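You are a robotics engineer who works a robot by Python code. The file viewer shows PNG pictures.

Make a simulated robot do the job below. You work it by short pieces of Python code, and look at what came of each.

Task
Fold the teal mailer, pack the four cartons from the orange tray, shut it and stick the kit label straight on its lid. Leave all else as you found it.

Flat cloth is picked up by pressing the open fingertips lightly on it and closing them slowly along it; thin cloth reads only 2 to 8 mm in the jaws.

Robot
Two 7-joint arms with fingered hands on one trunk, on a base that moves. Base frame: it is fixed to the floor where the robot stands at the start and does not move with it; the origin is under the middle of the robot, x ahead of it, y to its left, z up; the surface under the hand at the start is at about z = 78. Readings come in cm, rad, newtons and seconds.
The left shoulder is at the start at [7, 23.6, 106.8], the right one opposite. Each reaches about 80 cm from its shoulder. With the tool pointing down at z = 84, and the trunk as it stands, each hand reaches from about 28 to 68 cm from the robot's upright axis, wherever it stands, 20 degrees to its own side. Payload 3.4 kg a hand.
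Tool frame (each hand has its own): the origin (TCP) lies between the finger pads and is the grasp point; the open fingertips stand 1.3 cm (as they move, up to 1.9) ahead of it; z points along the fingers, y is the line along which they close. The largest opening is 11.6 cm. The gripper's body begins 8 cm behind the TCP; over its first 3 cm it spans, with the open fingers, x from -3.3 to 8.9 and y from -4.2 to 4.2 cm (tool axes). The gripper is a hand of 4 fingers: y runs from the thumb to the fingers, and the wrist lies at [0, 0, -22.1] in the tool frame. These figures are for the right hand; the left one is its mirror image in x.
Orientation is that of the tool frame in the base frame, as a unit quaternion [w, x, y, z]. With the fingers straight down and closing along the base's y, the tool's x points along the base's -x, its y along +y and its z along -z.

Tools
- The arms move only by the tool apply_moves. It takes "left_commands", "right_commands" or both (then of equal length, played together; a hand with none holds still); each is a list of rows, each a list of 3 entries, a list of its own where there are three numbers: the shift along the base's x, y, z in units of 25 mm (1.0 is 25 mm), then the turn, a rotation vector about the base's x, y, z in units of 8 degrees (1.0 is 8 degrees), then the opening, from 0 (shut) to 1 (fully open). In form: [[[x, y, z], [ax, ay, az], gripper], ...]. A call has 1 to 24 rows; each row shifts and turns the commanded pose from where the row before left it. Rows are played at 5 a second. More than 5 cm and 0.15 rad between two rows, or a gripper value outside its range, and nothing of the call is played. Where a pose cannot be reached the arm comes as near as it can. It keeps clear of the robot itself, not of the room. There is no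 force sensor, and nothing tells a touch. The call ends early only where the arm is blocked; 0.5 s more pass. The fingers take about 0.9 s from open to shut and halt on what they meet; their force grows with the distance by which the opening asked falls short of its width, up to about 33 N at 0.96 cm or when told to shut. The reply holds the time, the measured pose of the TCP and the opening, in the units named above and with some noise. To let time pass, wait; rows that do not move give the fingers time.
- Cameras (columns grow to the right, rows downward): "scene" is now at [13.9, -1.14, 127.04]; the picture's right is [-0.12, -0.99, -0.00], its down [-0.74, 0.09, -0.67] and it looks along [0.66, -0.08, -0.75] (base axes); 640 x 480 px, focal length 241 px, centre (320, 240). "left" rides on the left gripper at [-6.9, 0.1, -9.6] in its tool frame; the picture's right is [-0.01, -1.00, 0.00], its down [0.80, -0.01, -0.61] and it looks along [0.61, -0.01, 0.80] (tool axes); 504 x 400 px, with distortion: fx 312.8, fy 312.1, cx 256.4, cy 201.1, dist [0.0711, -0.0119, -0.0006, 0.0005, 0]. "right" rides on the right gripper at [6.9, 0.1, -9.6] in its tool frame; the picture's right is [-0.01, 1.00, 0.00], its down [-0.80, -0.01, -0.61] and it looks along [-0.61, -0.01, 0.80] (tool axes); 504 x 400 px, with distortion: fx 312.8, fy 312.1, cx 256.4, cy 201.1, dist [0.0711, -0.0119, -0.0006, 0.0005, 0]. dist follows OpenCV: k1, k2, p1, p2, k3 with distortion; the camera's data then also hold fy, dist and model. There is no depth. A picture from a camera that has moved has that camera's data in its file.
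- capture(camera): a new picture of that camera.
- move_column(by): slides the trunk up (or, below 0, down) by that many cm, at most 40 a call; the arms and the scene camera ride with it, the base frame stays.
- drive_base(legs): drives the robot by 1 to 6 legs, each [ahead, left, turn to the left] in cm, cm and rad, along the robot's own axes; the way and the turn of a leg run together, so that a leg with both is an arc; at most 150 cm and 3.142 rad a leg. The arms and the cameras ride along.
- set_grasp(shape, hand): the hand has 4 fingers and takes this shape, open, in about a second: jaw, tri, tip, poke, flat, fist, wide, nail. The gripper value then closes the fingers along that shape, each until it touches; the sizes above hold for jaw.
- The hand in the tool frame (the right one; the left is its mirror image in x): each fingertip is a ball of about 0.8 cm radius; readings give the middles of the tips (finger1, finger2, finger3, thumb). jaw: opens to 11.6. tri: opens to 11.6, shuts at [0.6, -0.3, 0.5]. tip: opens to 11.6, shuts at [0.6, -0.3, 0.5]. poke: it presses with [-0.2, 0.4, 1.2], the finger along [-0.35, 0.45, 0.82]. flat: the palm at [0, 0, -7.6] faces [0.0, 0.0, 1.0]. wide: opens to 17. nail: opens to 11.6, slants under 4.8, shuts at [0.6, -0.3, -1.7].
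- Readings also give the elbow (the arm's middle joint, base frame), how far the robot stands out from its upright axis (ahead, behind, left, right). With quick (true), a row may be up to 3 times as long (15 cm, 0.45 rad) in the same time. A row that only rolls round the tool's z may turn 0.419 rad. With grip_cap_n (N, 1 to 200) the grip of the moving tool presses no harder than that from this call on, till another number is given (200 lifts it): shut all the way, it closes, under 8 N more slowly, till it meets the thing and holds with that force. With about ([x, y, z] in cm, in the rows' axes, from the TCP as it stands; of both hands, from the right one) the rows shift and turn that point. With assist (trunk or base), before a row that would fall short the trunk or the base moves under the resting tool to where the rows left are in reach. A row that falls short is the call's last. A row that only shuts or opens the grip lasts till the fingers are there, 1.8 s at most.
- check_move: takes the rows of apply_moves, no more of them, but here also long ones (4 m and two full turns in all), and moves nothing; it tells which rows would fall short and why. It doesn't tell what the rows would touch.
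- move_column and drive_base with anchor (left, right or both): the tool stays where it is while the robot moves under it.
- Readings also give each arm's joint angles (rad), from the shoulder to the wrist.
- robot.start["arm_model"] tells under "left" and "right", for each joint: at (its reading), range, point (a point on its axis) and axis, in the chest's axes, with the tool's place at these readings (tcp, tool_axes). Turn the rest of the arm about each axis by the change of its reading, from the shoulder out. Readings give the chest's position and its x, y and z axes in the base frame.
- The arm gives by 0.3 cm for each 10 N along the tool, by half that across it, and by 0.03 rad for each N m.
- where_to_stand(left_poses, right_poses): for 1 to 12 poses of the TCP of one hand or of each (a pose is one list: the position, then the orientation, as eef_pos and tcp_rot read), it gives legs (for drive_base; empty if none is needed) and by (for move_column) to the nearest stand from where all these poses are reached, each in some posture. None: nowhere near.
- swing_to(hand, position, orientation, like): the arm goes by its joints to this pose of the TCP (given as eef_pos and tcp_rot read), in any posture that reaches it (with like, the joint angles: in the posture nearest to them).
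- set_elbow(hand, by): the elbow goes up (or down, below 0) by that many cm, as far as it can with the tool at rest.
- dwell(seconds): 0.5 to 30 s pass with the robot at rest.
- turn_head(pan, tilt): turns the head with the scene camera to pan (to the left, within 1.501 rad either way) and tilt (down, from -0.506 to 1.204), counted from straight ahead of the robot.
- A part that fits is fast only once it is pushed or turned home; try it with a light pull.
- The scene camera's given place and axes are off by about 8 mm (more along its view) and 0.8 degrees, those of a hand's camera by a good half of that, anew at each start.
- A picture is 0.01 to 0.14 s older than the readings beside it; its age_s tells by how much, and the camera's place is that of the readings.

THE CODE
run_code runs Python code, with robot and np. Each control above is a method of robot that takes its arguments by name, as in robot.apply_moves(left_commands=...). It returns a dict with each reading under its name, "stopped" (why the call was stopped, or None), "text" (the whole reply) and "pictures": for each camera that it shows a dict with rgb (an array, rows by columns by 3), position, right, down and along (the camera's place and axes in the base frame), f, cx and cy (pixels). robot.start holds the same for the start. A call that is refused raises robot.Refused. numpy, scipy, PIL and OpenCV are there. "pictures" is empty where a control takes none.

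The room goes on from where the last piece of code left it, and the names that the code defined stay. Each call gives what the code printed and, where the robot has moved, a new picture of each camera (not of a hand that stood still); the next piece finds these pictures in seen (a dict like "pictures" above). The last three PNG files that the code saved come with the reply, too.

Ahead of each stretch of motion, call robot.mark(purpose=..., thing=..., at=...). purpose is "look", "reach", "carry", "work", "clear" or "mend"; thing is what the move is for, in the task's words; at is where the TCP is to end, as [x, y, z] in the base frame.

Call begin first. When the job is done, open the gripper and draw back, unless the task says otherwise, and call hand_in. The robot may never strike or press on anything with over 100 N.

Request:
begin()

```text
The code runs in /workdir/runs/start0.
t: 0.0
left_eef_pos: [48.29, 3.97, 103.6]
left_tcp_rot: [-0.001, 0.0, 1.0, 0.0]
left_gripper_width: 11.59
left_shape: jaw
left_fingertips: [[-1.9, 6.6, 0.49], [1.91, 6.59, 0.5], [1.84, -6.56, 0.47], [-1.99, -6.6, 0.45]]
left_joint angles: [1.773, 0.25, -1.234, 1.319, -1.466, 1.99, -0.447]
left_elbow: [33.85, 27.84, 113.03]
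right_eef_pos: [46.28, -33.34, 99.51]
right_tcp_rot: [0.0, 0.0, 1.0, 0.0]
right_gripper_width: 11.58
right_shape: jaw
right_fingertips: [[1.88, 6.6, 0.47], [-1.9, 6.57, 0.48], [-1.84, -6.56, 0.46], [1.92, -6.6, 0.55]]
right_joint angles: [1.616, 1.091, -1.164, 1.682, -1.496, 2.011, 2.183]
right_elbow: [21.99, -46.54, 108.54]
trunk travel left (down, up): [-57.5, 36.5]
robot x, y, heading: [0.15, -0.07, 0.003]
stands out: [57.8, 26.3, 34.9, 53.8]
chest position: [0.39, -0.25, 106.88]
chest axes: [[1.0, 0.0, -0.003], [0.0, 1.0, 0.0011], [0.003, -0.0011, 1.0]]
head pan, tilt: [-0.117, 0.838]
at 0 s; pictures: scene, right, left
```

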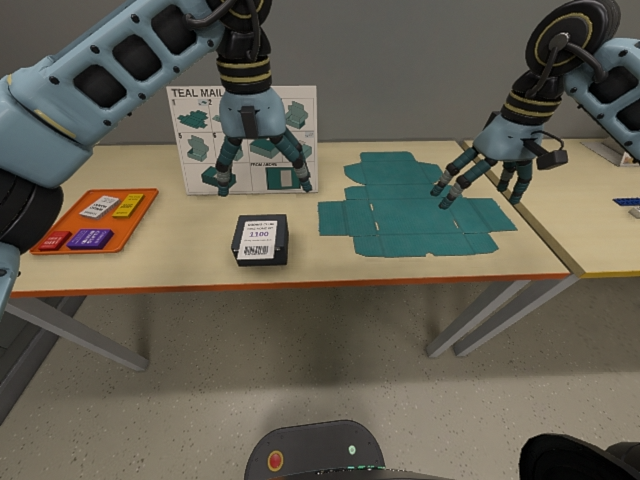

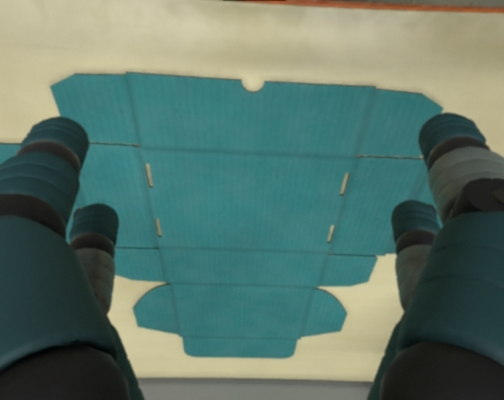

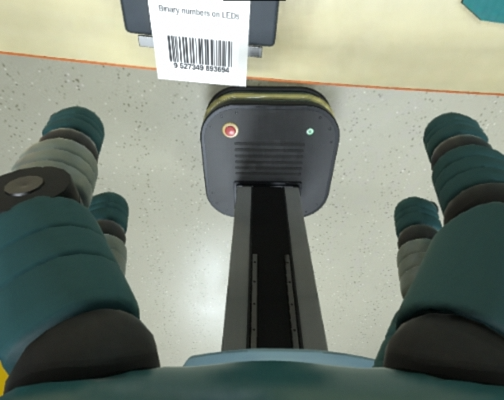

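```python
import os, json
from PIL import Image
print(os.getcwd(), os.listdir('.'))
st=robot.start
for k,v in st.items():
    if k not in('pictures',): print(k, ':', v)
for k,p in st['pictures'].items():
    print(k,{a:b for a,b in p.items() if a!='rgb'})
def crop(rgb,box,s,name):
    im=Image.fromarray(rgb).crop(box); im=im.resize((int(im.width*s),int(im.height*s)),Image.BICUBIC); im.save(name)
rgb=st['pictures']['scene']['rgb']
crop(rgb,(150,70,340,210),6,'a.png')
crop(rgb,(300,130,540,280),5,'b.png')
crop(rgb,(10,170,310,290),4,'c.png')
print([m for m in dir(robot) if not m.startswith('_')])
```

```text
/workdir/runs/start0 ['now.json', '.link', '.new', '.mark', '.shown', 'printed.txt', 'pics']
stopped : None
text : t: 0.0
left_eef_pos: [48.29, 3.97, 103.6]
left_tcp_rot: [-0.001, 0.0, 1.0, 0.0]
left_gripper_width: 11.59
left_shape: jaw
left_fingertips: [[-1.9, 6.6, 0.49], [1.91, 6.59, 0.5], [1.84, -6.56, 0.47], [-1.99, -6.6, 0.45]]
left_joint angles: [1.773, 0.25, -1.234, 1.319, -1.466, 1.99, -0.447]
left_elbow: [33.85, 27.84, 113.03]
right_eef_pos: [46.28, -33.34, 99.51]
right_tcp_rot: [0.0, 0.0, 1.0, 0.0]
right_gripper_width: 11.58
right_shape: jaw
right_fingertips: [[1.88, 6.6, 0.47], [-1.9, 6.57, 0.48], [-1.84, -6.56, 0.46], [1.92, -6.6, 0.55]]
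right_joint angles: [1.616, 1.091, -1.164, 1.682, -1.496, 2.011, 2.183]
right_elbow: [21.99, -46.54, 108.54]
trunk travel left (down, up): [-57.5, 36.5]
robot x, y, heading: [0.15, -0.07, 0.003]
stands out: [57.8, 26.3, 34.9, 53.8]
chest position: [0.39, -0.25, 106.88]
chest axes: [[1.0, 0.0, -0.003], [0.0, 1.0, 0.0011], [0.003, -0.0011, 1.0]]
head pan, tilt: [-0.117, 0.838]
t : 0.0
left_eef_pos : [48.29, 3.97, 103.6]
left_tcp_rot : [-0.001, 0.0, 1.0, 0.0]
left_gripper_width : 11.59
left_shape : jaw
left_fingertips : [[-1.9, 6.6, 0.49], [1.91, 6.59, 0.5], [1.84, -6.56, 0.47], [-1.99, -6.6, 0.45]]
left_joint angles : [1.773, 0.25, -1.234, 1.319, -1.466, 1.99, -0.447]
left_elbow : [33.85, 27.84, 113.03]
right_eef_pos : [46.28, -33.34, 99.51]
right_tcp_rot : [0.0, 0.0, 1.0, 0.0]
right_gripper_width : 11.58
right_shape : jaw
right_fingertips : [[1.88, 6.6, 0.47], [-1.9, 6.57, 0.48], [-1.84, -6.56, 0.46], [1.92, -6.6, 0.55]]
right_joint angles : [1.616, 1.091, -1.164, 1.682, -1.496, 2.011, 2.183]
right_elbow : [21.99, -46.54, 108.54]
trunk travel left (down, up) : [-57.5, 36.5]
robot x, y, heading : [0.15, -0.07, 0.003]
stands out : [57.8, 26.3, 34.9, 53.8]
chest position : [0.39, -0.25, 106.88]
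chest axes : [[1.0, 0.0, -0.003], [0.0, 1.0, 0.0011], [0.003, -0.0011, 1.0]]
head pan, tilt : [-0.117, 0.838]
arm_model : {'left': {'at': [1.7736, 0.25011, -1.23395, 1.31912, -1.46677, 1.98968, -0.44628], 'range': [[-1.15192, 2.96706], [-0.40143, 2.56563], [-2.56563, 2.56563], [0.03491, 2.51327], [-2.86234, 2.86234], [-2.00713, 2.00713], [-3.00197, 3.00197]], 'point': [[6.68, 17.04, 0.01], [6.68, 23.73, 0.0], [14.46, 25.76, 1.62], [33.08, 27.88, 6.48], [39.41, 21.23, 10.74], [47.51, 4.23, 19.19], [47.53, 4.22, 13.69]], 'axis': [[0.0, -1.0, 0.0011], [-0.2043, 0.0011, 0.9789], [-0.9484, -0.2477, -0.1977], [0.2729, -0.3212, -0.9068], [-0.3922, 0.8236, -0.4097], [0.9021, 0.4316, 0.004], [-0.005, 0.0011, 1.0]], 'slides': [False, False, False, False, False, False, False], 'tcp': [47.62, 4.2, -2.95], 'tool_axes': [[-1.0, 0.0, -0.005], [0.0, 1.0, -0.0011], [0.005, -0.0011, -1.0]]}, 'right': {'at': [1.61617, 1.09048, -1.16361, 1.68232, -1.49662, 2.01097, 2.18358], 'range': [[-1.15192, 2.96706], [-0.40143, 2.56563], [-2.56563, 2.56563], [0.03491, 2.51327], [-2.86234, 2.86234], [-2.00713, 2.00713], [-3.00197, 3.00197]], 'point': [[6.68, -16.8, 0.05], [6.68, -23.49, 0.06], [10.47, -30.77, 0.25], [21.58, -46.53, 1.94], [30.32, -43.86, 6.31], [45.55, -33.11, 15.17], [45.58, -33.12, 9.67]], 'axis': [[0.0, -1.0, 0.0011], [0.0483, -0.0011, -0.9988], [0.4616, -0.8868, 0.0233], [-0.3951, -0.182, 0.9004], [0.738, 0.5208, 0.4291], [-0.5749, 0.8182, -0.0045], [0.0053, -0.0018, -1.0]], 'slides': [False, False, False, False, False, False, False], 'tcp': [45.66, -33.15, -6.98], 'tool_axes': [[-1.0, 0.0002, -0.0053], [0.0003, 1.0, -0.0018], [0.0053, -0.0018, -1.0]]}}
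scene {'position': array([ 13.9 ,  -1.14, 127.04]), 'right': array([-1.160e-01, -9.933e-01, -8.000e-04]), 'down': array([-0.7407,  0.087 , -0.6662]), 'along': array([ 0.6618, -0.0767, -0.7458]), 'f': 240.7, 'cx': 320.0, 'cy': 240.0, 'age_s': 0.041}
right {'position': array([ 39.27, -33.33, 109.04]), 'right': array([0.0096, 1.    , 0.0013]), 'down': array([ 0.7951, -0.0083,  0.6064]), 'along': array([ 0.6064, -0.0048, -0.7951]), 'f': 312.8, 'cx': 256.4, 'cy': 201.1, 'fy': 312.1, 'dist': array([ 0.0711, -0.0119, -0.0006,  0.0005,  0.    ]), 'model': 'radial', 'age_s': 0.023}
left {'position': array([ 55.17,   4.11, 113.24]), 'right': array([ 0.0092, -1.    , -0.0012]), 'down': array([-0.7947, -0.008 ,  0.6069]), 'along': array([-0.6069, -0.0046, -0.7947]), 'f': 312.8, 'cx': 256.4, 'cy': 201.1, 'fy': 312.1, 'dist': array([ 0.0711, -0.0119, -0.0006,  0.0005,  0.    ]), 'model': 'radial', 'age_s': 0.018}
['Refused', 'start']
at 0 s; pictures: a.png, b.png, c.png
```

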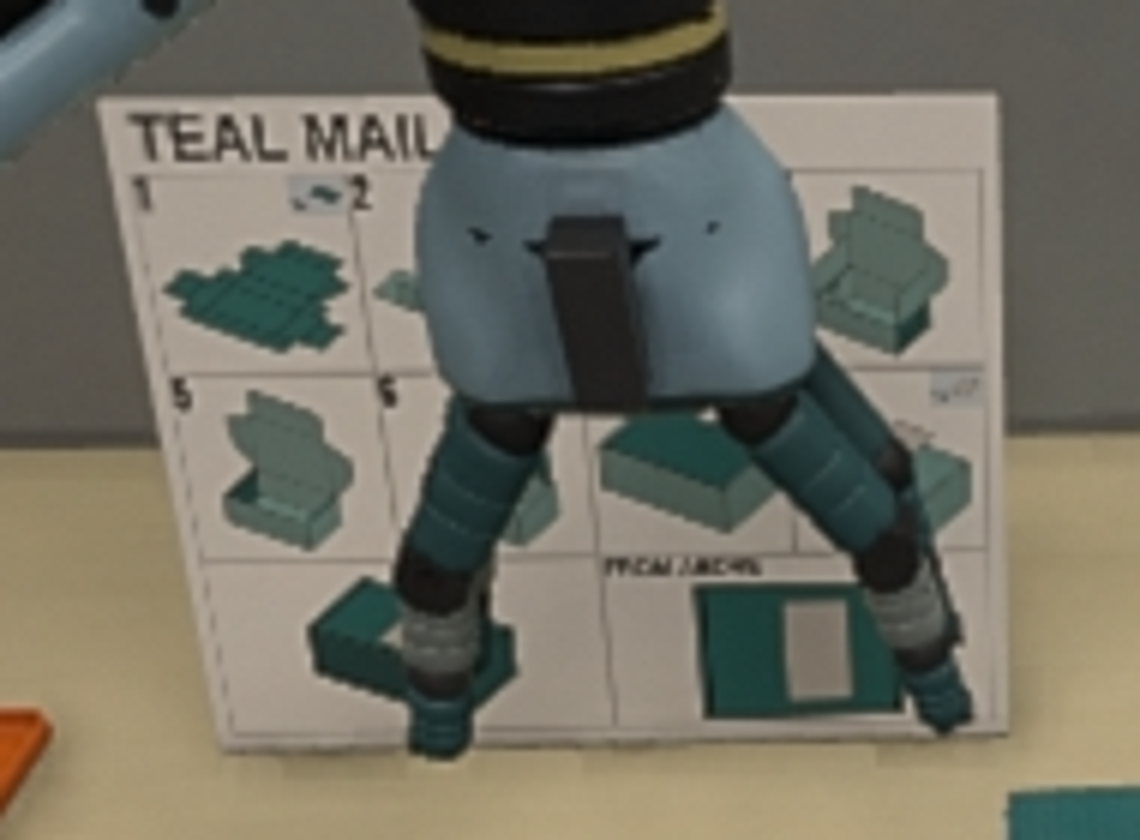

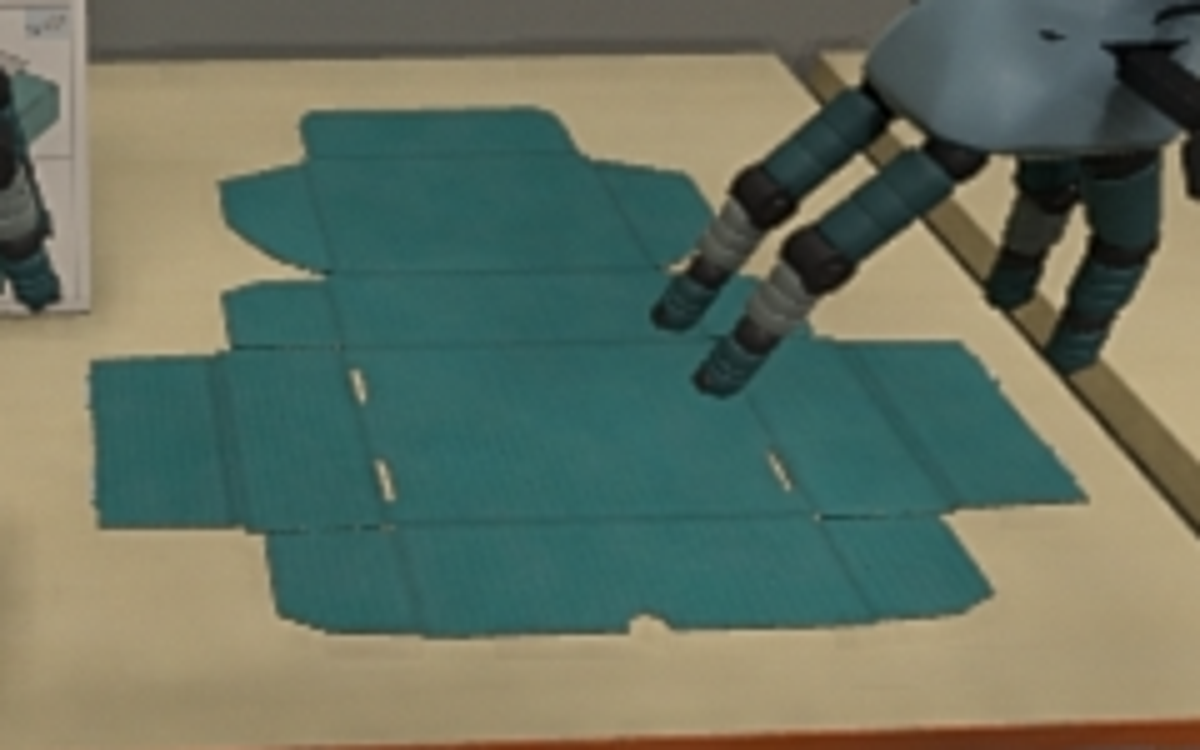

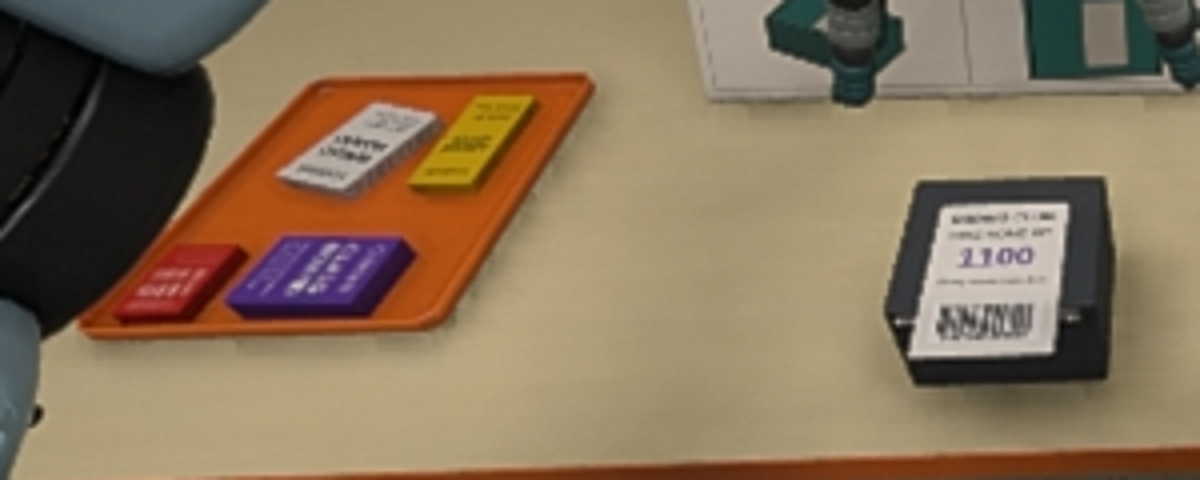

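```python
import cv2
from scipy.spatial.transform import Rotation as Rot
def ray(p,u,v):
    if 'dist' in p and p.get('dist') is not None:
        K=np.array([[p['f'],0,p['cx']],[0,p.get('fy',p['f']),p['cy']],[0,0,1.]])
        q=cv2.undistortPoints(np.array([[[u,v]]],float),K,np.array(p['dist']))[0,0]
    else: q=np.array([(u-p['cx'])/p['f'],(v-p['cy'])/p['f']])
    d=np.array(p['right'])*q[0]+np.array(p['down'])*q[1]+np.array(p['along'])
    return d/np.linalg.norm(d)
def bp(p,u,v,z=78.):
    d=ray(p,u,v); o=np.array(p['position']); return o+d*(z-o[2])/d[2]
def proj(p,P):
    P=np.atleast_2d(np.array(P,float))-np.array(p['position'])
    x=P@np.array(p['right']);y=P@np.array(p['down']);z=P@np.array(p['along'])
    z=np.where(z<0.5,np.nan,z)
    x=x/z;y=y/z
    if p.get('dist') is not None:
        k1,k2,p1,p2,k3=p['dist'];r2=x*x+y*y;f=1+k1*r2+k2*r2**2+k3*r2**3
        f=np.where(r2>3,np.nan,f)
        x,y=x*f+2*p1*x*y+p2*(r2+2*x*x), y*f+p1*(r2+2*y*y)+2*p2*x*y
    return np.stack([x*p['f']+p['cx'],y*p.get('fy',p['f'])+p['cy']],1)
def ortho(p,xr,yr,z,s,name,grid=5):
    xs=np.arange(xr[1],xr[0],-1/s); ys=np.arange(yr[1],yr[0],-1/s)
    Y,X=np.meshgrid(ys,xs)
    uv=proj(p,np.stack([X.ravel(),Y.ravel(),np.full(X.size,z)],1)); uv=np.nan_to_num(uv,nan=-10).astype(np.float32)
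    im=cv2.remap(p['rgb'],uv[:,0].reshape(X.shape),uv[:,1].reshape(X.shape),cv2.INTER_CUBIC)
    im=np.ascontiguousarray(im)
    if grid:
        ov=im.copy()
        for x in np.arange(np.ceil(xr[0]/grid)*grid,xr[1],grid):
            r=int(round((xr[1]-x)*s)); cv2.line(ov,(0,r),(im.shape[1],r),(255,255,255),1)
        for y in np.arange(np.ceil(yr[0]/grid)*grid,yr[1],grid):
            c=int(round((yr[1]-y)*s)); cv2.line(ov,(c,0),(c,im.shape[0]),(255,255,255),1)
        im=cv2.addWeighted(ov,0.25,im,0.75,0)
        for x in np.arange(np.ceil(xr[0]/grid)*grid,xr[1],grid):
            r=int(round((xr[1]-x)*s)); cv2.putText(im,'%g'%x,(2,r-2),0,0.45,(255,0,0),1)
        for y in np.arange(np.ceil(yr[0]/grid)*grid,yr[1],grid):
            c=int(round((yr[1]-y)*s)); cv2.putText(im,'%g'%y,(c+2,12),0,0.45,(255,0,0),1)
    if name: Image.fromarray(im).save(name)
    return im
S0=st['pictures']['scene'];R0=st['pictures']['right'];L0=st['pictures']['left']
ortho(S0,(35,100),(-75,75),78,9,'a.png')
ortho(S0,(38,92),(-65,-2),78,18,'b.png')
ortho(R0,(38,92),(-65,-2),78,18,'c.png')
```

```text
at 0 s; pictures: a.png, b.png, c.png
```

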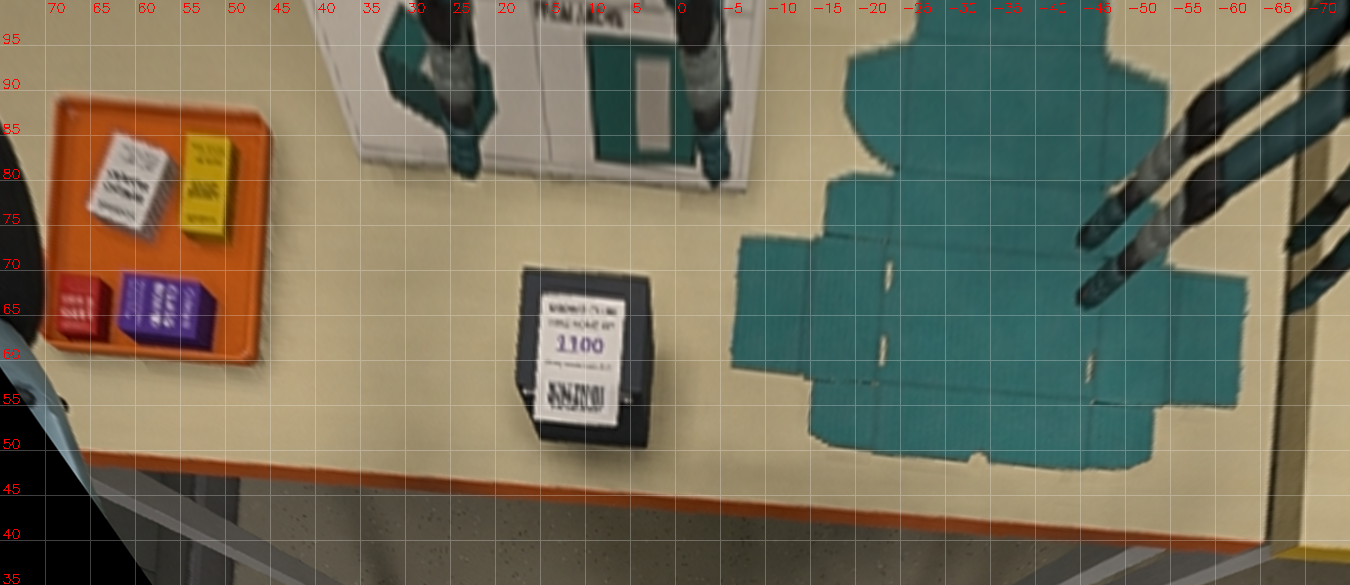

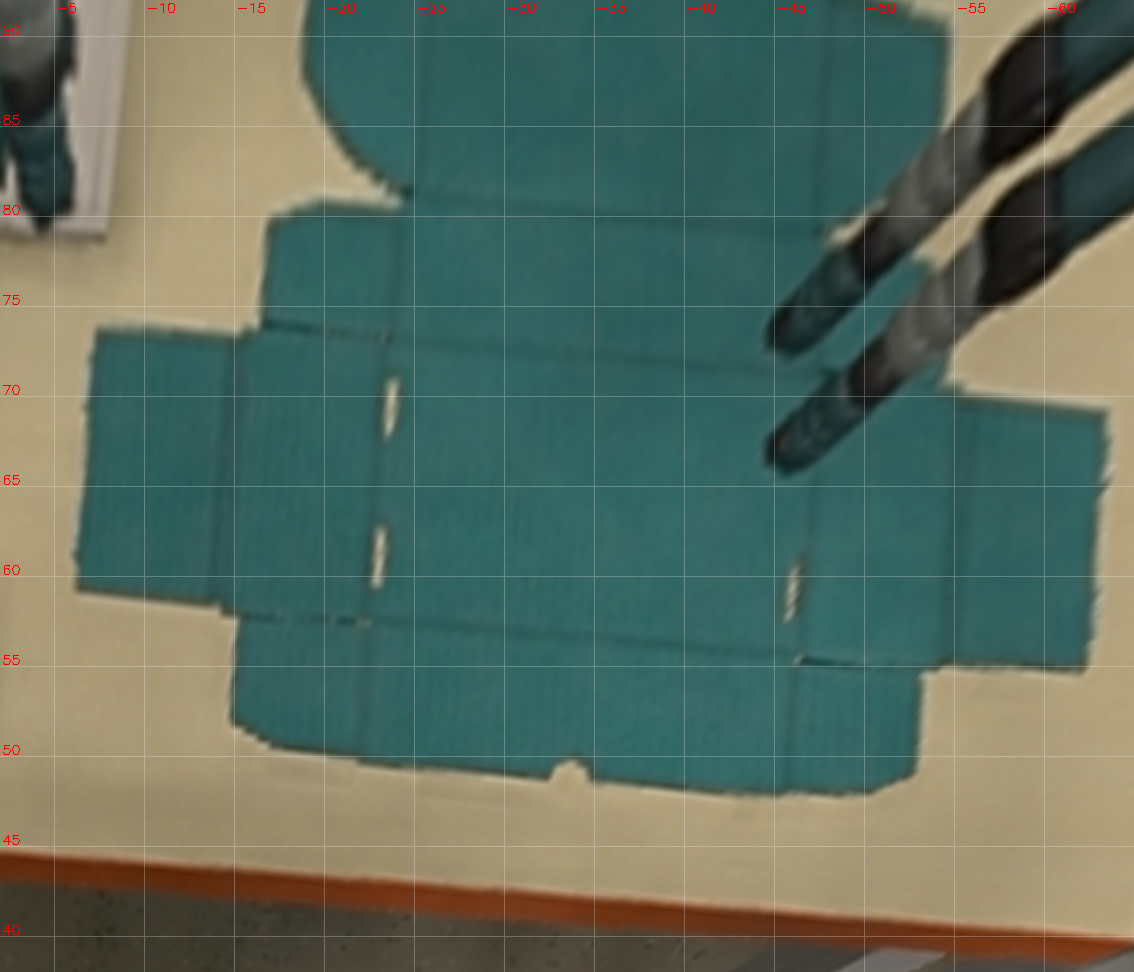

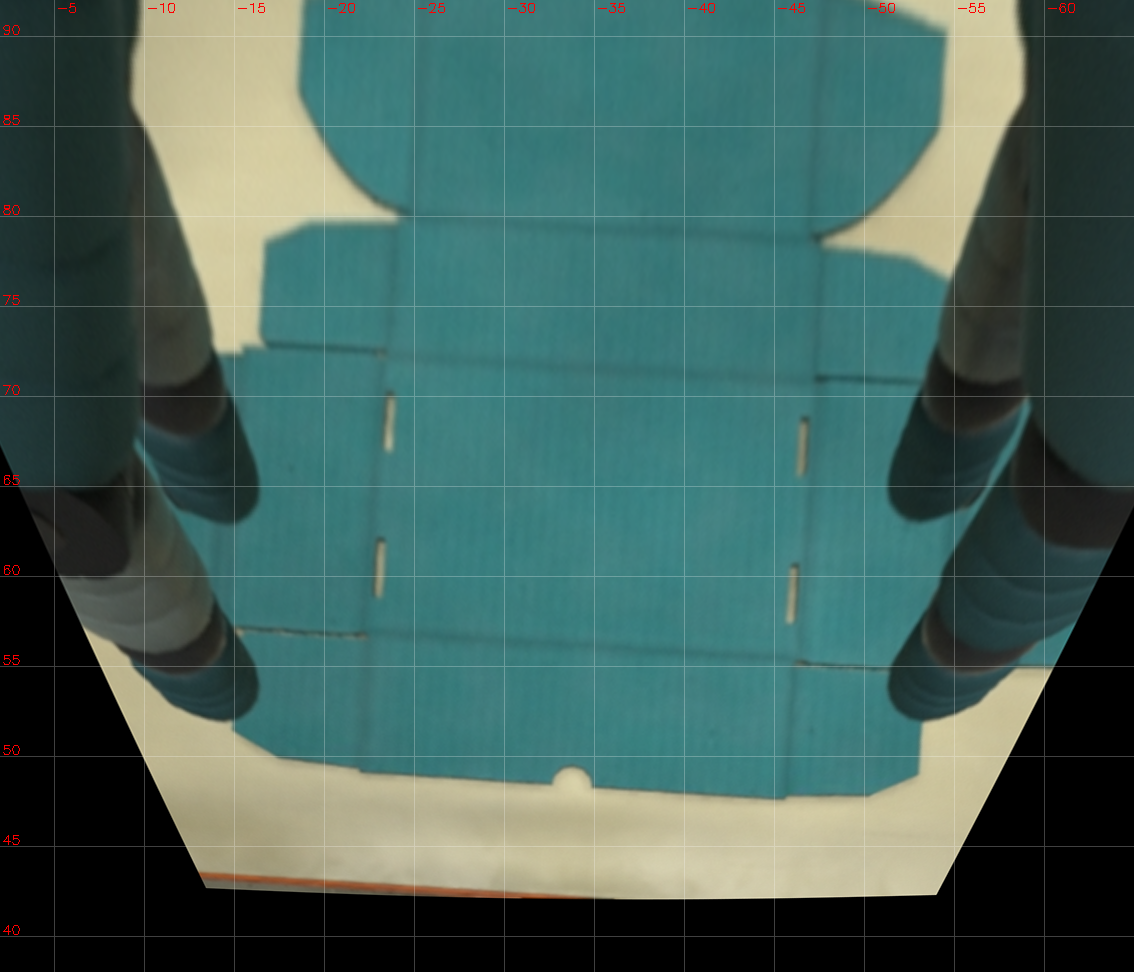

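```python
import time
def planeview(p,o,ex,ey,ar,br,s,name,grid=2):
    # columns: a along ex ; rows: b along ey (top = br[0])
    a=np.arange(ar[0],ar[1],1/s); b=np.arange(br[0],br[1],1/s)
    A,B=np.meshgrid(a,b)
    P=np.array(o)[None]+A.ravel()[:,None]*np.array(ex)[None]+B.ravel()[:,None]*np.array(ey)[None]
    uv=np.nan_to_num(proj(p,P),nan=-10).astype(np.float32)
    im=np.ascontiguousarray(cv2.remap(p['rgb'],uv[:,0].reshape(A.shape),uv[:,1].reshape(A.shape),cv2.INTER_CUBIC))
    if grid:
        ov=im.copy()
        for x in np.arange(np.ceil(br[0]/grid)*grid,br[1],grid):
            r=int(round((x-br[0])*s)); cv2.line(ov,(0,r),(im.shape[1],r),(255,255,255),1)
        for y in np.arange(np.ceil(ar[0]/grid)*grid,ar[1],grid):
            c=int(round((y-ar[0])*s)); cv2.line(ov,(c,0),(c,im.shape[0]),(255,255,255),1)
        im=cv2.addWeighted(ov,0.25,im,0.75,0)
        for x in np.arange(np.ceil(br[0]/grid)*grid,br[1],grid):
            r=int(round((x-br[0])*s)); cv2.putText(im,'%g'%x,(2,r-2),0,0.45,(255,0,0),1)
        for y in np.arange(np.ceil(ar[0]/grid)*grid,ar[1],grid):
            c=int(round((y-ar[0])*s)); cv2.putText(im,'%g'%y,(c+2,12),0,0.45,(255,0,0),1)
    if name: Image.fromarray(im).save(name)
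    return im
def avgcap(cam,n=4):
    ps=[robot.capture(camera=cam)['pictures'][cam] for i in range(n)]
    p=dict(ps[-1]); p['rgb']=np.mean([q['rgb'].astype(float) for q in ps],0).round().astype(np.uint8); return p
t0=time.time(); S1=avgcap('scene',4); print(time.time()-t0)
planeview(S1,[48.29-1.9,3.97,103.6],[0,-1,0],[0,0,-1],(-14,14),(-30,4),28,'a.png')
crop(S1['rgb'],(410,0,640,230),4,'b.png')
crop(L0['rgb'],(100,0,350,130),4,'c.png')
r=robot.capture(camera='scene'); print(r['text'])
```

```text
2.9255692958831787
taken
at 0 s; pictures: a.png, b.png, c.png
```

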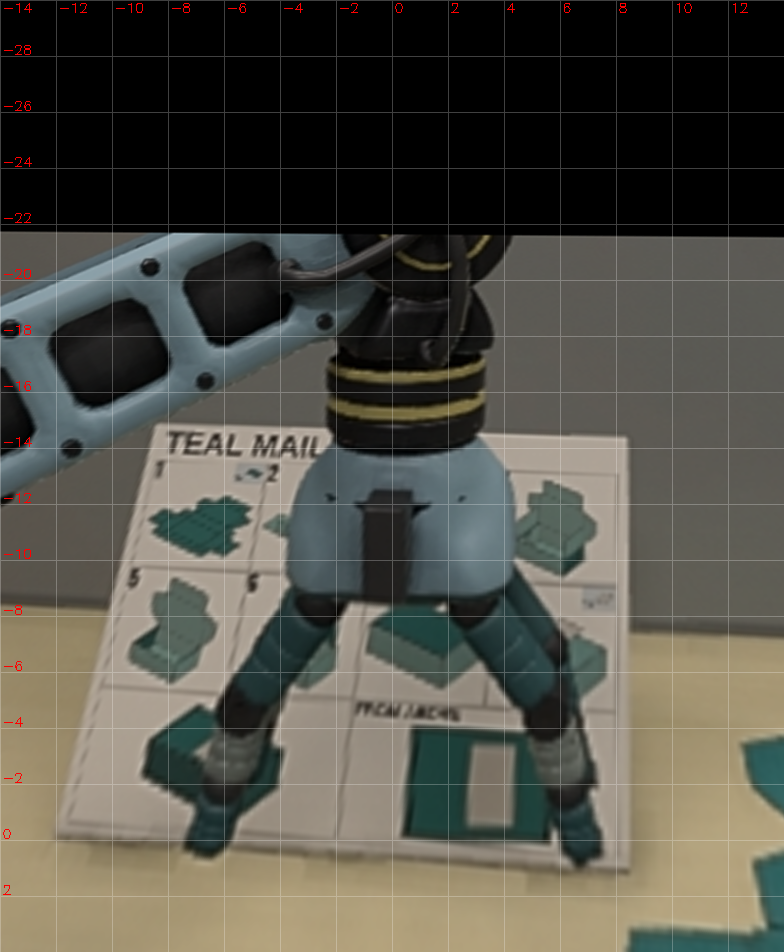

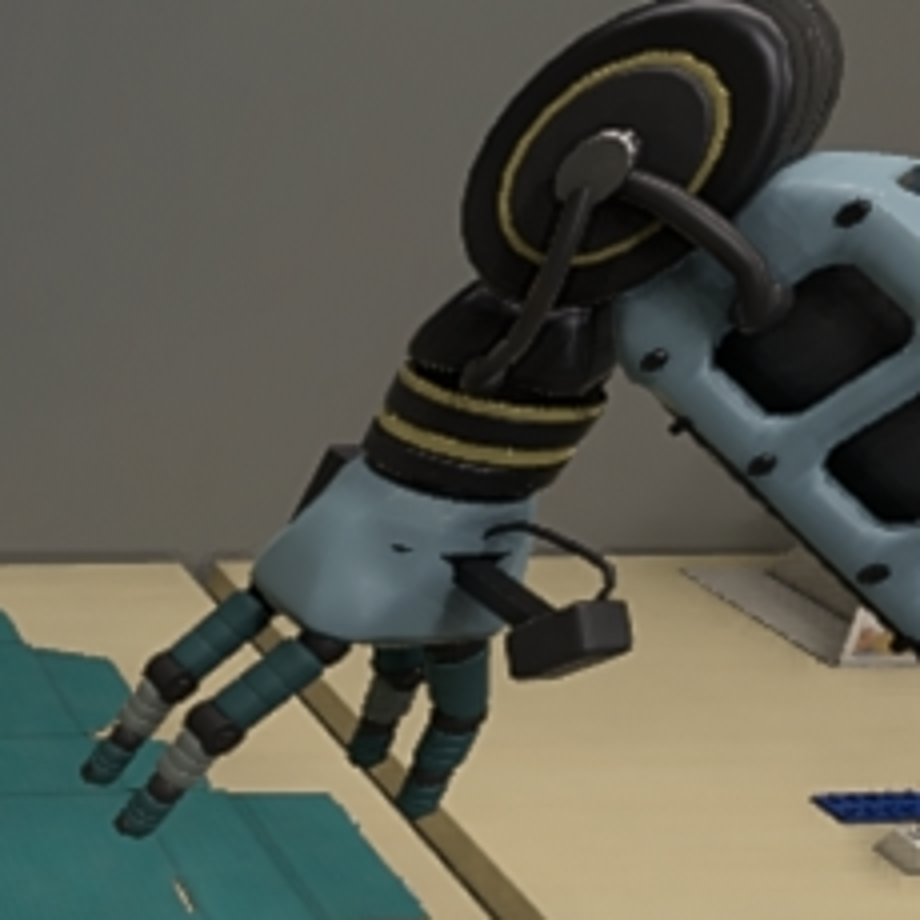

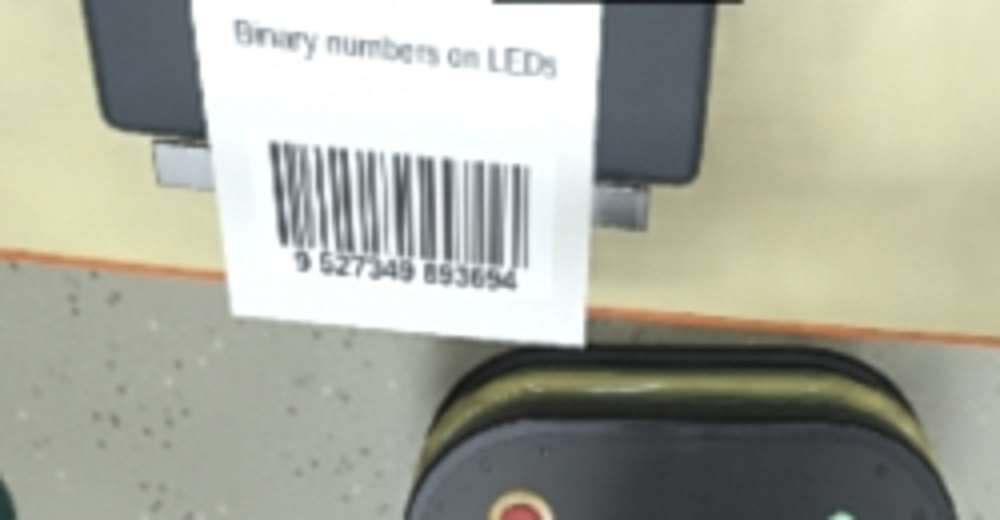

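```python
from scipy.optimize import least_squares
AM=st['arm_model']
def q2R(q): return Rot.from_quat([q[1],q[2],q[3],q[0]]).as_matrix()
def R2q(R):
    q=Rot.from_matrix(R).as_quat(); return [float(q[3]),float(q[0]),float(q[1]),float(q[2])]
def rv(v): 
    v=np.array(v,float); return cv2.Rodrigues(v)[0]
def Rz(d): return rv([0,0,np.radians(d)])
def Ry(d): return rv([0,np.radians(d),0])
def Rx(d): return rv([np.radians(d),0,0])
def fk(h,q):
    m=AM[h]; R=np.eye(3); t=np.zeros(3); pts=[]; axs=[]
    for i in range(7):
        a=np.array(m['axis'][i]);a=a/np.linalg.norm(a); p=np.array(m['point'][i])
        pts.append(R@p+t); axs.append(R@a)
        Ri=rv(a*(q[i]-m['at'][i])); t=t+R@(p-Ri@p); R=R@Ri
    return R@np.array(m['tcp'])+t, R@np.array(m['tool_axes']).T, np.array(pts), np.array(axs)
p,R,pts,_=fk('right',st['right_joint angles']); print(p+st['chest position'],R.round(2),pts.round(1))
def ik(h,P,Rt,q0,chest,Rc=np.eye(3),it=60,margin=0.05):
    m=AM[h]; lo=np.array(m['range'])[:,0]+margin; hi=np.array(m['range'])[:,1]-margin
    Pt=Rc.T@(np.array(P)-chest); Rt=Rc.T@Rt; q=np.clip(np.array(q0,float),lo,hi)
    for k in range(it):
        p,R,pts,axs=fk(h,q)
        e=np.r_[(Pt-p)/30,Rot.from_matrix(Rt@R.T).as_rotvec()]
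        if np.linalg.norm(e)<1e-4: break
        J=np.vstack([np.cross(axs,p-pts).T/30,axs.T])
        w=np.ones(7)
        for _ in range(3):
            Jw=J*w; dq=w*(Jw.T@np.linalg.solve(Jw@Jw.T+1e-3*np.eye(6),e))
            bad=((q+dq<lo)&(dq<0)&(q<=lo+1e-6))|((q+dq>hi)&(dq>0)&(q>=hi-1e-6))
            if not bad.any(): break
            w[bad]=0
        s=min(1,0.4/max(np.abs(dq).max(),1e-9)); q=np.clip(q+s*dq,lo,hi)
    return q,np.linalg.norm(e[:3])*30,np.linalg.norm(e[3:]),pts@Rc.T+chest
for uv in [(143,367),(432,356),(460,355)]: print(bp(S0,*uv,z=0))
print('base front',bp(S0,315,421,z=25), bp(L0,270,87,z=15))
print(robot.check_move(right_commands=[[[0,0,-2],[0,0,0],1]]))
```

```text
[ 46.03691017 -33.41772815  99.88165368] [[-1.  0.  0.]
 [ 0.  1. -0.]
 [-0. -0. -1.]] [[  6.7 -16.8   0. ]
 [  6.7 -23.5   0.1]
 [ 10.5 -30.8   0.2]
 [ 21.6 -46.5   1.9]
 [ 30.3 -43.9   6.3]
 [ 45.6 -33.1  15.2]
 [ 45.6 -33.1   9.7]]
[55.17111081 79.90298232  0.        ]
[ 43.76161437 -60.29705938   0.        ]
[ 42.5935548  -74.27785173   0.        ]
base front [22.67565274 -0.37431983 25.        ] [24.29411971 -0.21862601 15.        ]
{'stopped': None, 'text': 'every row is in reach\nright fingertips at the last pose, as now bent (base frame): [[44.2, -26.7, 94.1], [48.0, -26.7, 94.1], [48.0, -39.9, 94.1], [44.2, -39.9, 94.1]]', 'every row is in reach': '', 'right fingertips at the last pose, as now bent (base frame)': [[44.2, -26.7, 94.1], [48.0, -26.7, 94.1], [48.0, -39.9, 94.1], [44.2, -39.9, 94.1]], 'pictures': {}}
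at 0 s; pictures: scene
```

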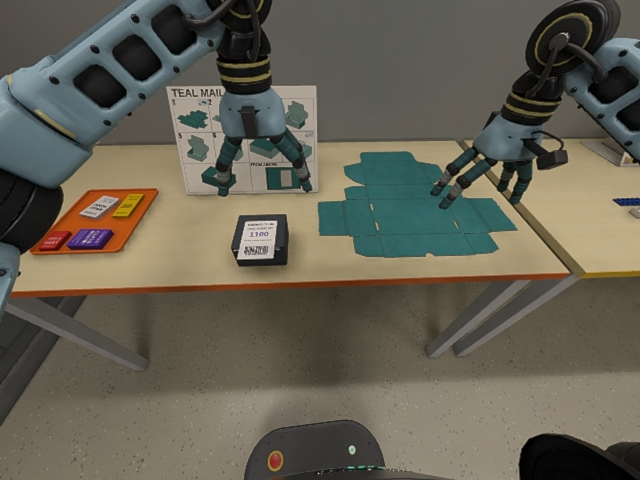

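```python
CMD={h:[np.array(st[h+'_eef_pos'],float),q2R(st[h+'_tcp_rot']),1.0] for h in('left','right')}
LAST=dict(st)
def meas(h): return np.array(LAST[h+'_eef_pos'],float),q2R(LAST[h+'_tcp_rot'])
def sync(hs=('left','right')):
    for h in hs: CMD[h][0],CMD[h][1]=meas(h)
def upd(r):
    for k,v in r.items():
        if k!='pictures': LAST[k]=v
    return r
def rotv(R): return Rot.from_matrix(R).as_rotvec()
def interp(a,b,n):
    w=rotv(b[1]@a[1].T)
    return [[a[0]+(np.array(b[0],float)-a[0])*k/n, rv(w*k/n)@a[1], a[2]+(b[2]-a[2])*k/n] for k in range(1,n+1)]
def path(h,wps,v=3.0,w=0.13,start=None):
    "wps: (pos,R,grip[,step cm]); None keeps"
    a=list(start or CMD[h]); out=[]
    for wp in wps:
        b=[np.array(wp[0],float) if wp[0] is not None else a[0], wp[1] if wp[1] is not None else a[1], wp[2] if wp[2] is not None else a[2]]
        vv=wp[3] if len(wp)>3 else v
        n=max(1,int(np.ceil(max(np.linalg.norm(b[0]-a[0])/vv,np.linalg.norm(rotv(b[1]@a[1].T))/w)-1e-6)))
        out+=interp(a,b,n); a=b
    return out
def torows(h,ps,start=None):
    a=start or CMD[h]; rows=[]
    for b in ps:
        rows.append([[float(x) for x in (b[0]-a[0])/2.5],[float(x) for x in rotv(b[1]@a[1].T)/np.radians(8)],float(np.clip(b[2],0,1))]); a=b
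    return rows
def report(hs=('left','right')):
    for h in hs:
        p,R=meas(h)
        print(h,'pos',p,'err',(p-CMD[h][0]).round(2),'rot err deg',np.degrees(rotv(R@CMD[h][1].T)).round(1),'w',LAST[h+'_gripper_width'],'q',LAST[h+'_joint angles'],'elb',LAST[h+'_elbow'])
PICS=[]
def play(left=None,right=None,quiet=False,**kw):
    P={h:list(p) for h,p in(('left',left),('right',right)) if p}
    n=max(len(p) for p in P.values())
    for h in P: P[h]+= [P[h][-1]]*(n-len(P[h]))
    nch=int(np.ceil(n/24)); sz=int(np.ceil(n/nch))
    for i in range(0,n,sz):
        args={h+'_commands':torows(h,P[h][i:i+sz]) for h in P}
        r=upd(robot.apply_moves(**args,**kw)); PICS.append(r['pictures'])
        for h in P: CMD[h]=list(P[h][min(i+sz,n)-1])
        if r['stopped']:
            print('STOPPED',r['stopped'],r['text']); report(P.keys()); raise RuntimeError('stopped')
    if not quiet: print('t',LAST['t']); report(P.keys())
    return r
def check(left=None,right=None):
    P={h:list(p) for h,p in(('left',left),('right',right)) if p}
    for h in P:
        ps=P[h]
        if len(ps)>24: ps=[ps[int(round(i))] for i in np.linspace(0,len(ps)-1,24)]
        print(h,len(P[h]),'rows:',robot.check_move(**{h+'_commands':torows(h,ps)})['text'])
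RD=np.array([[-1.,0,0],[0,1,0],[0,0,-1]])
Rlook=Ry(-18)@Rz(180)@RD
pl=path('left',[([54,9,103],Ry(-9)@Rz(90)@RD,1),([59,13,102],Rlook,1)],w=0.148)
check(left=pl)
```

```text
left 22 rows: every row is in reach
left fingertips at the last pose, as now bent (base frame): [[57.1, 6.5, 101.0], [60.7, 6.5, 102.2], [60.8, 19.7, 102.2], [57.1, 19.7, 101.0]]
at 0 s; pictures: scene
```

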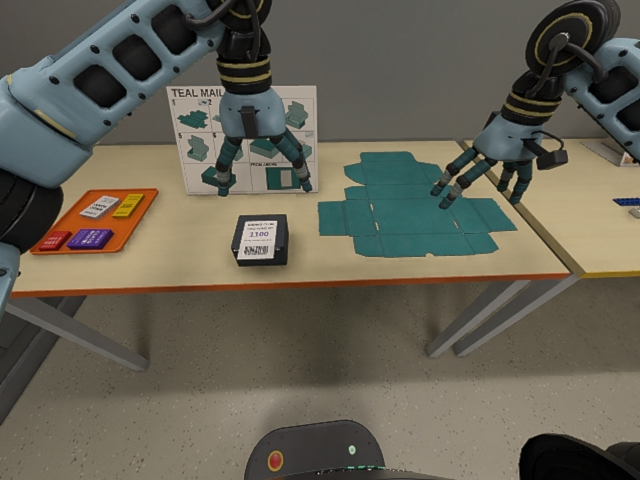

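```python
robot.mark(purpose='look',thing='folding card for the teal mailer',at=[59,13,102])
r=play(left=pl)
print(r['text']); print(r['pictures'].keys())
L1=avgcap('left',4)
crop(L1['rgb'],(60,0,460,290),3.5,'a.png')
```

```text
t 5.5
left pos [ 58.78  12.86 102.  ] err [-0.22 -0.14  0.  ] rot err deg [ 0.1  0.3 -0.3] w 11.59 q [2.016, 0.487, -1.71, 1.34, -1.438, 1.522, 2.409] elb [30.23, 34.14, 117.57]
t: 5.5
left_eef_pos: [58.78, 12.86, 102.0]
left_tcp_rot: [0.0, 0.988, -0.003, 0.154]
left_gripper_width: 11.59
left_shape: jaw
left_fingertips: [[-1.9, 6.6, 0.49], [1.91, 6.59, 0.5], [1.84, -6.56, 0.47], [-1.99, -6.6, 0.45]]
left_joint angles: [2.016, 0.487, -1.71, 1.34, -1.438, 1.522, 2.409]
left_elbow: [30.23, 34.14, 117.57]
right_eef_pos: [46.31, -33.31, 99.53]
right_tcp_rot: [-0.001, 0.0, 1.0, 0.001]
right_gripper_width: 11.58
right_shape: jaw
right_fingertips: [[1.88, 6.6, 0.47], [-1.9, 6.57, 0.48], [-1.84, -6.56, 0.46], [1.92, -6.6, 0.55]]
right_joint angles: [1.614, 1.091, -1.164, 1.681, -1.496, 2.009, 2.182]
right_elbow: [21.99, -46.54, 108.54]
left joints allow a turn about the tool's z of: [5.411, -0.524]
trunk travel left (down, up): [-57.5, 36.5]
robot x, y, heading: [0.15, -0.07, 0.003]
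stands out: [61.9, 26.3, 40.7, 53.7]
chest position: [0.32, -0.06, 106.97]
chest axes: [[1.0, 0.0, -0.003], [0.0, 1.0, 0.0008], [0.003, -0.0008, 1.0]]
head pan, tilt: [-0.117, 0.838]
dict_keys([])
at 6 s; pictures: scene, left, a.png
```

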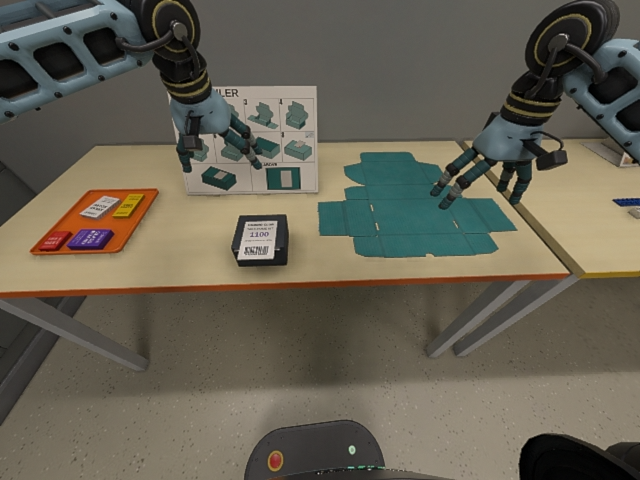

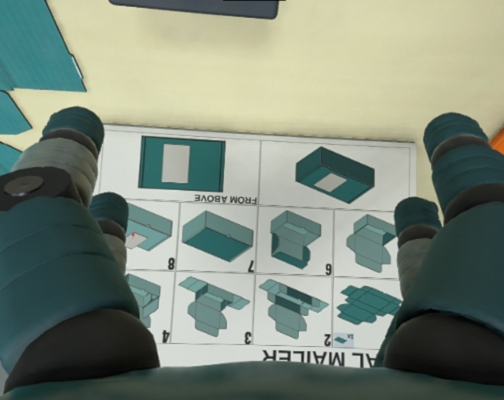

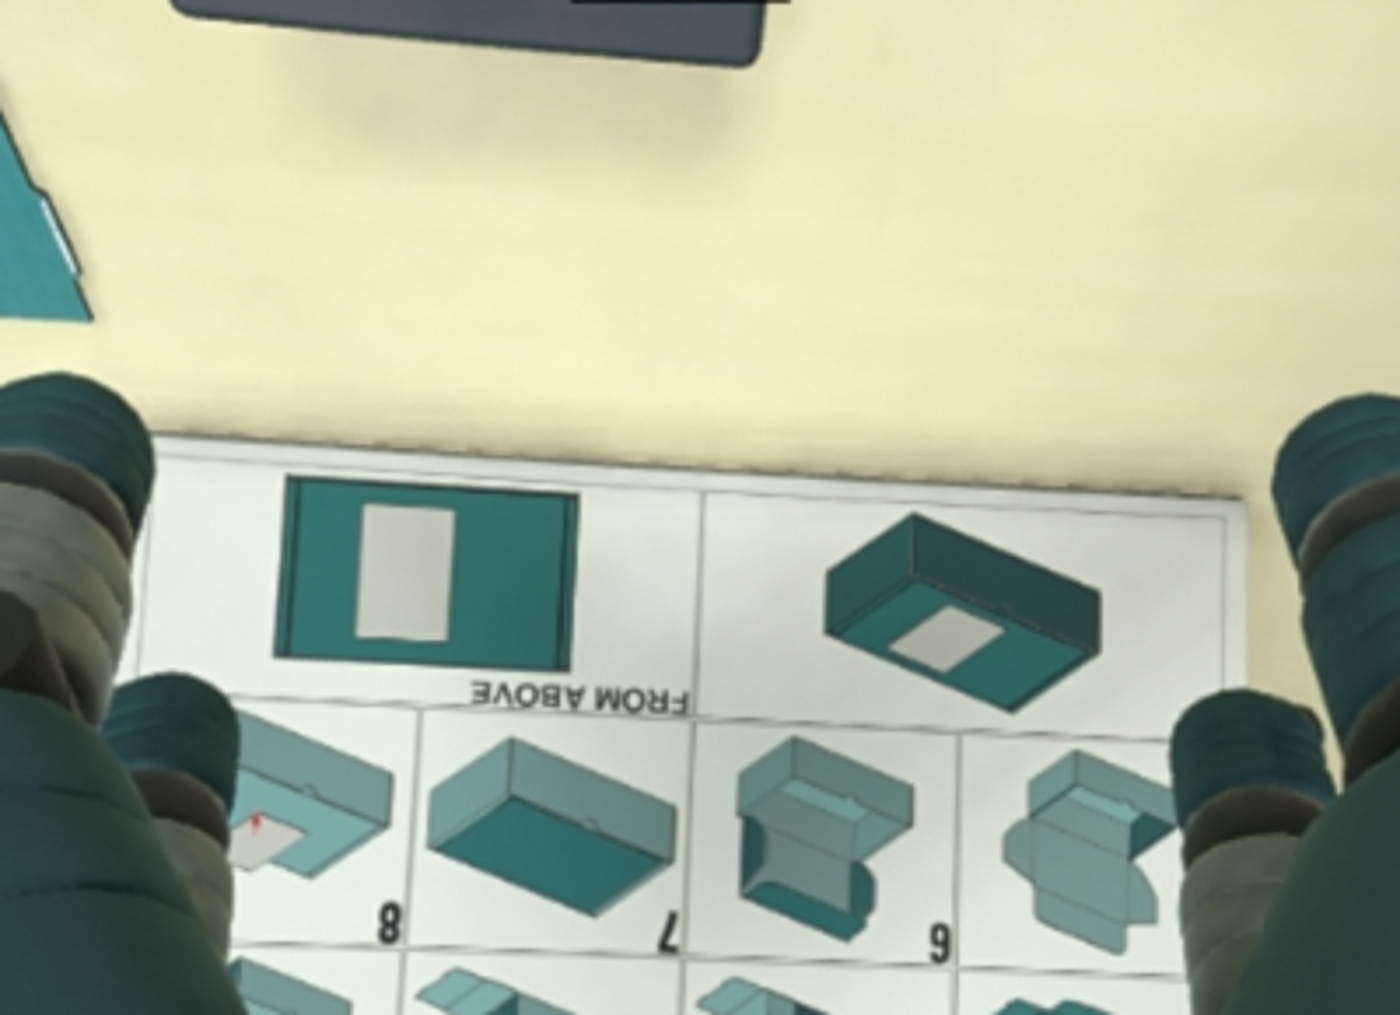

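```python
im=L1['rgb'][::-1,::-1].copy()
crop(im,(80,20,410,200),4.5,'a.png')
# rectify FROM ABOVE
src=np.float32([[60+570/3.5,671/3.5],[60+274/3.5,657/3.5],[60+286/3.5,476/3.5],[60+579/3.5,494/3.5]])
H=cv2.getPerspectiveTransform(src,np.float32([[0,0],[24.2,0],[24.2,15.7],[0,15.7]]))
lab=np.float32([[[60+447/3.5,641/3.5],[60+356/3.5,637/3.5],[60+363/3.5,504/3.5],[60+455/3.5,509/3.5]]])
print(cv2.perspectiveTransform(lab,H))
crop(L1['rgb'],(0,0,130,180),6,'b.png')
ortho(L1,(55,90),(-25,5),78,25,'c.png')
```

```text
[[[10.306722   2.101989 ]
  [17.727848   2.0607266]
  [17.830154  13.66066  ]
  [10.271122  13.703355 ]]]
at 6 s; pictures: a.png, b.png, c.png
```

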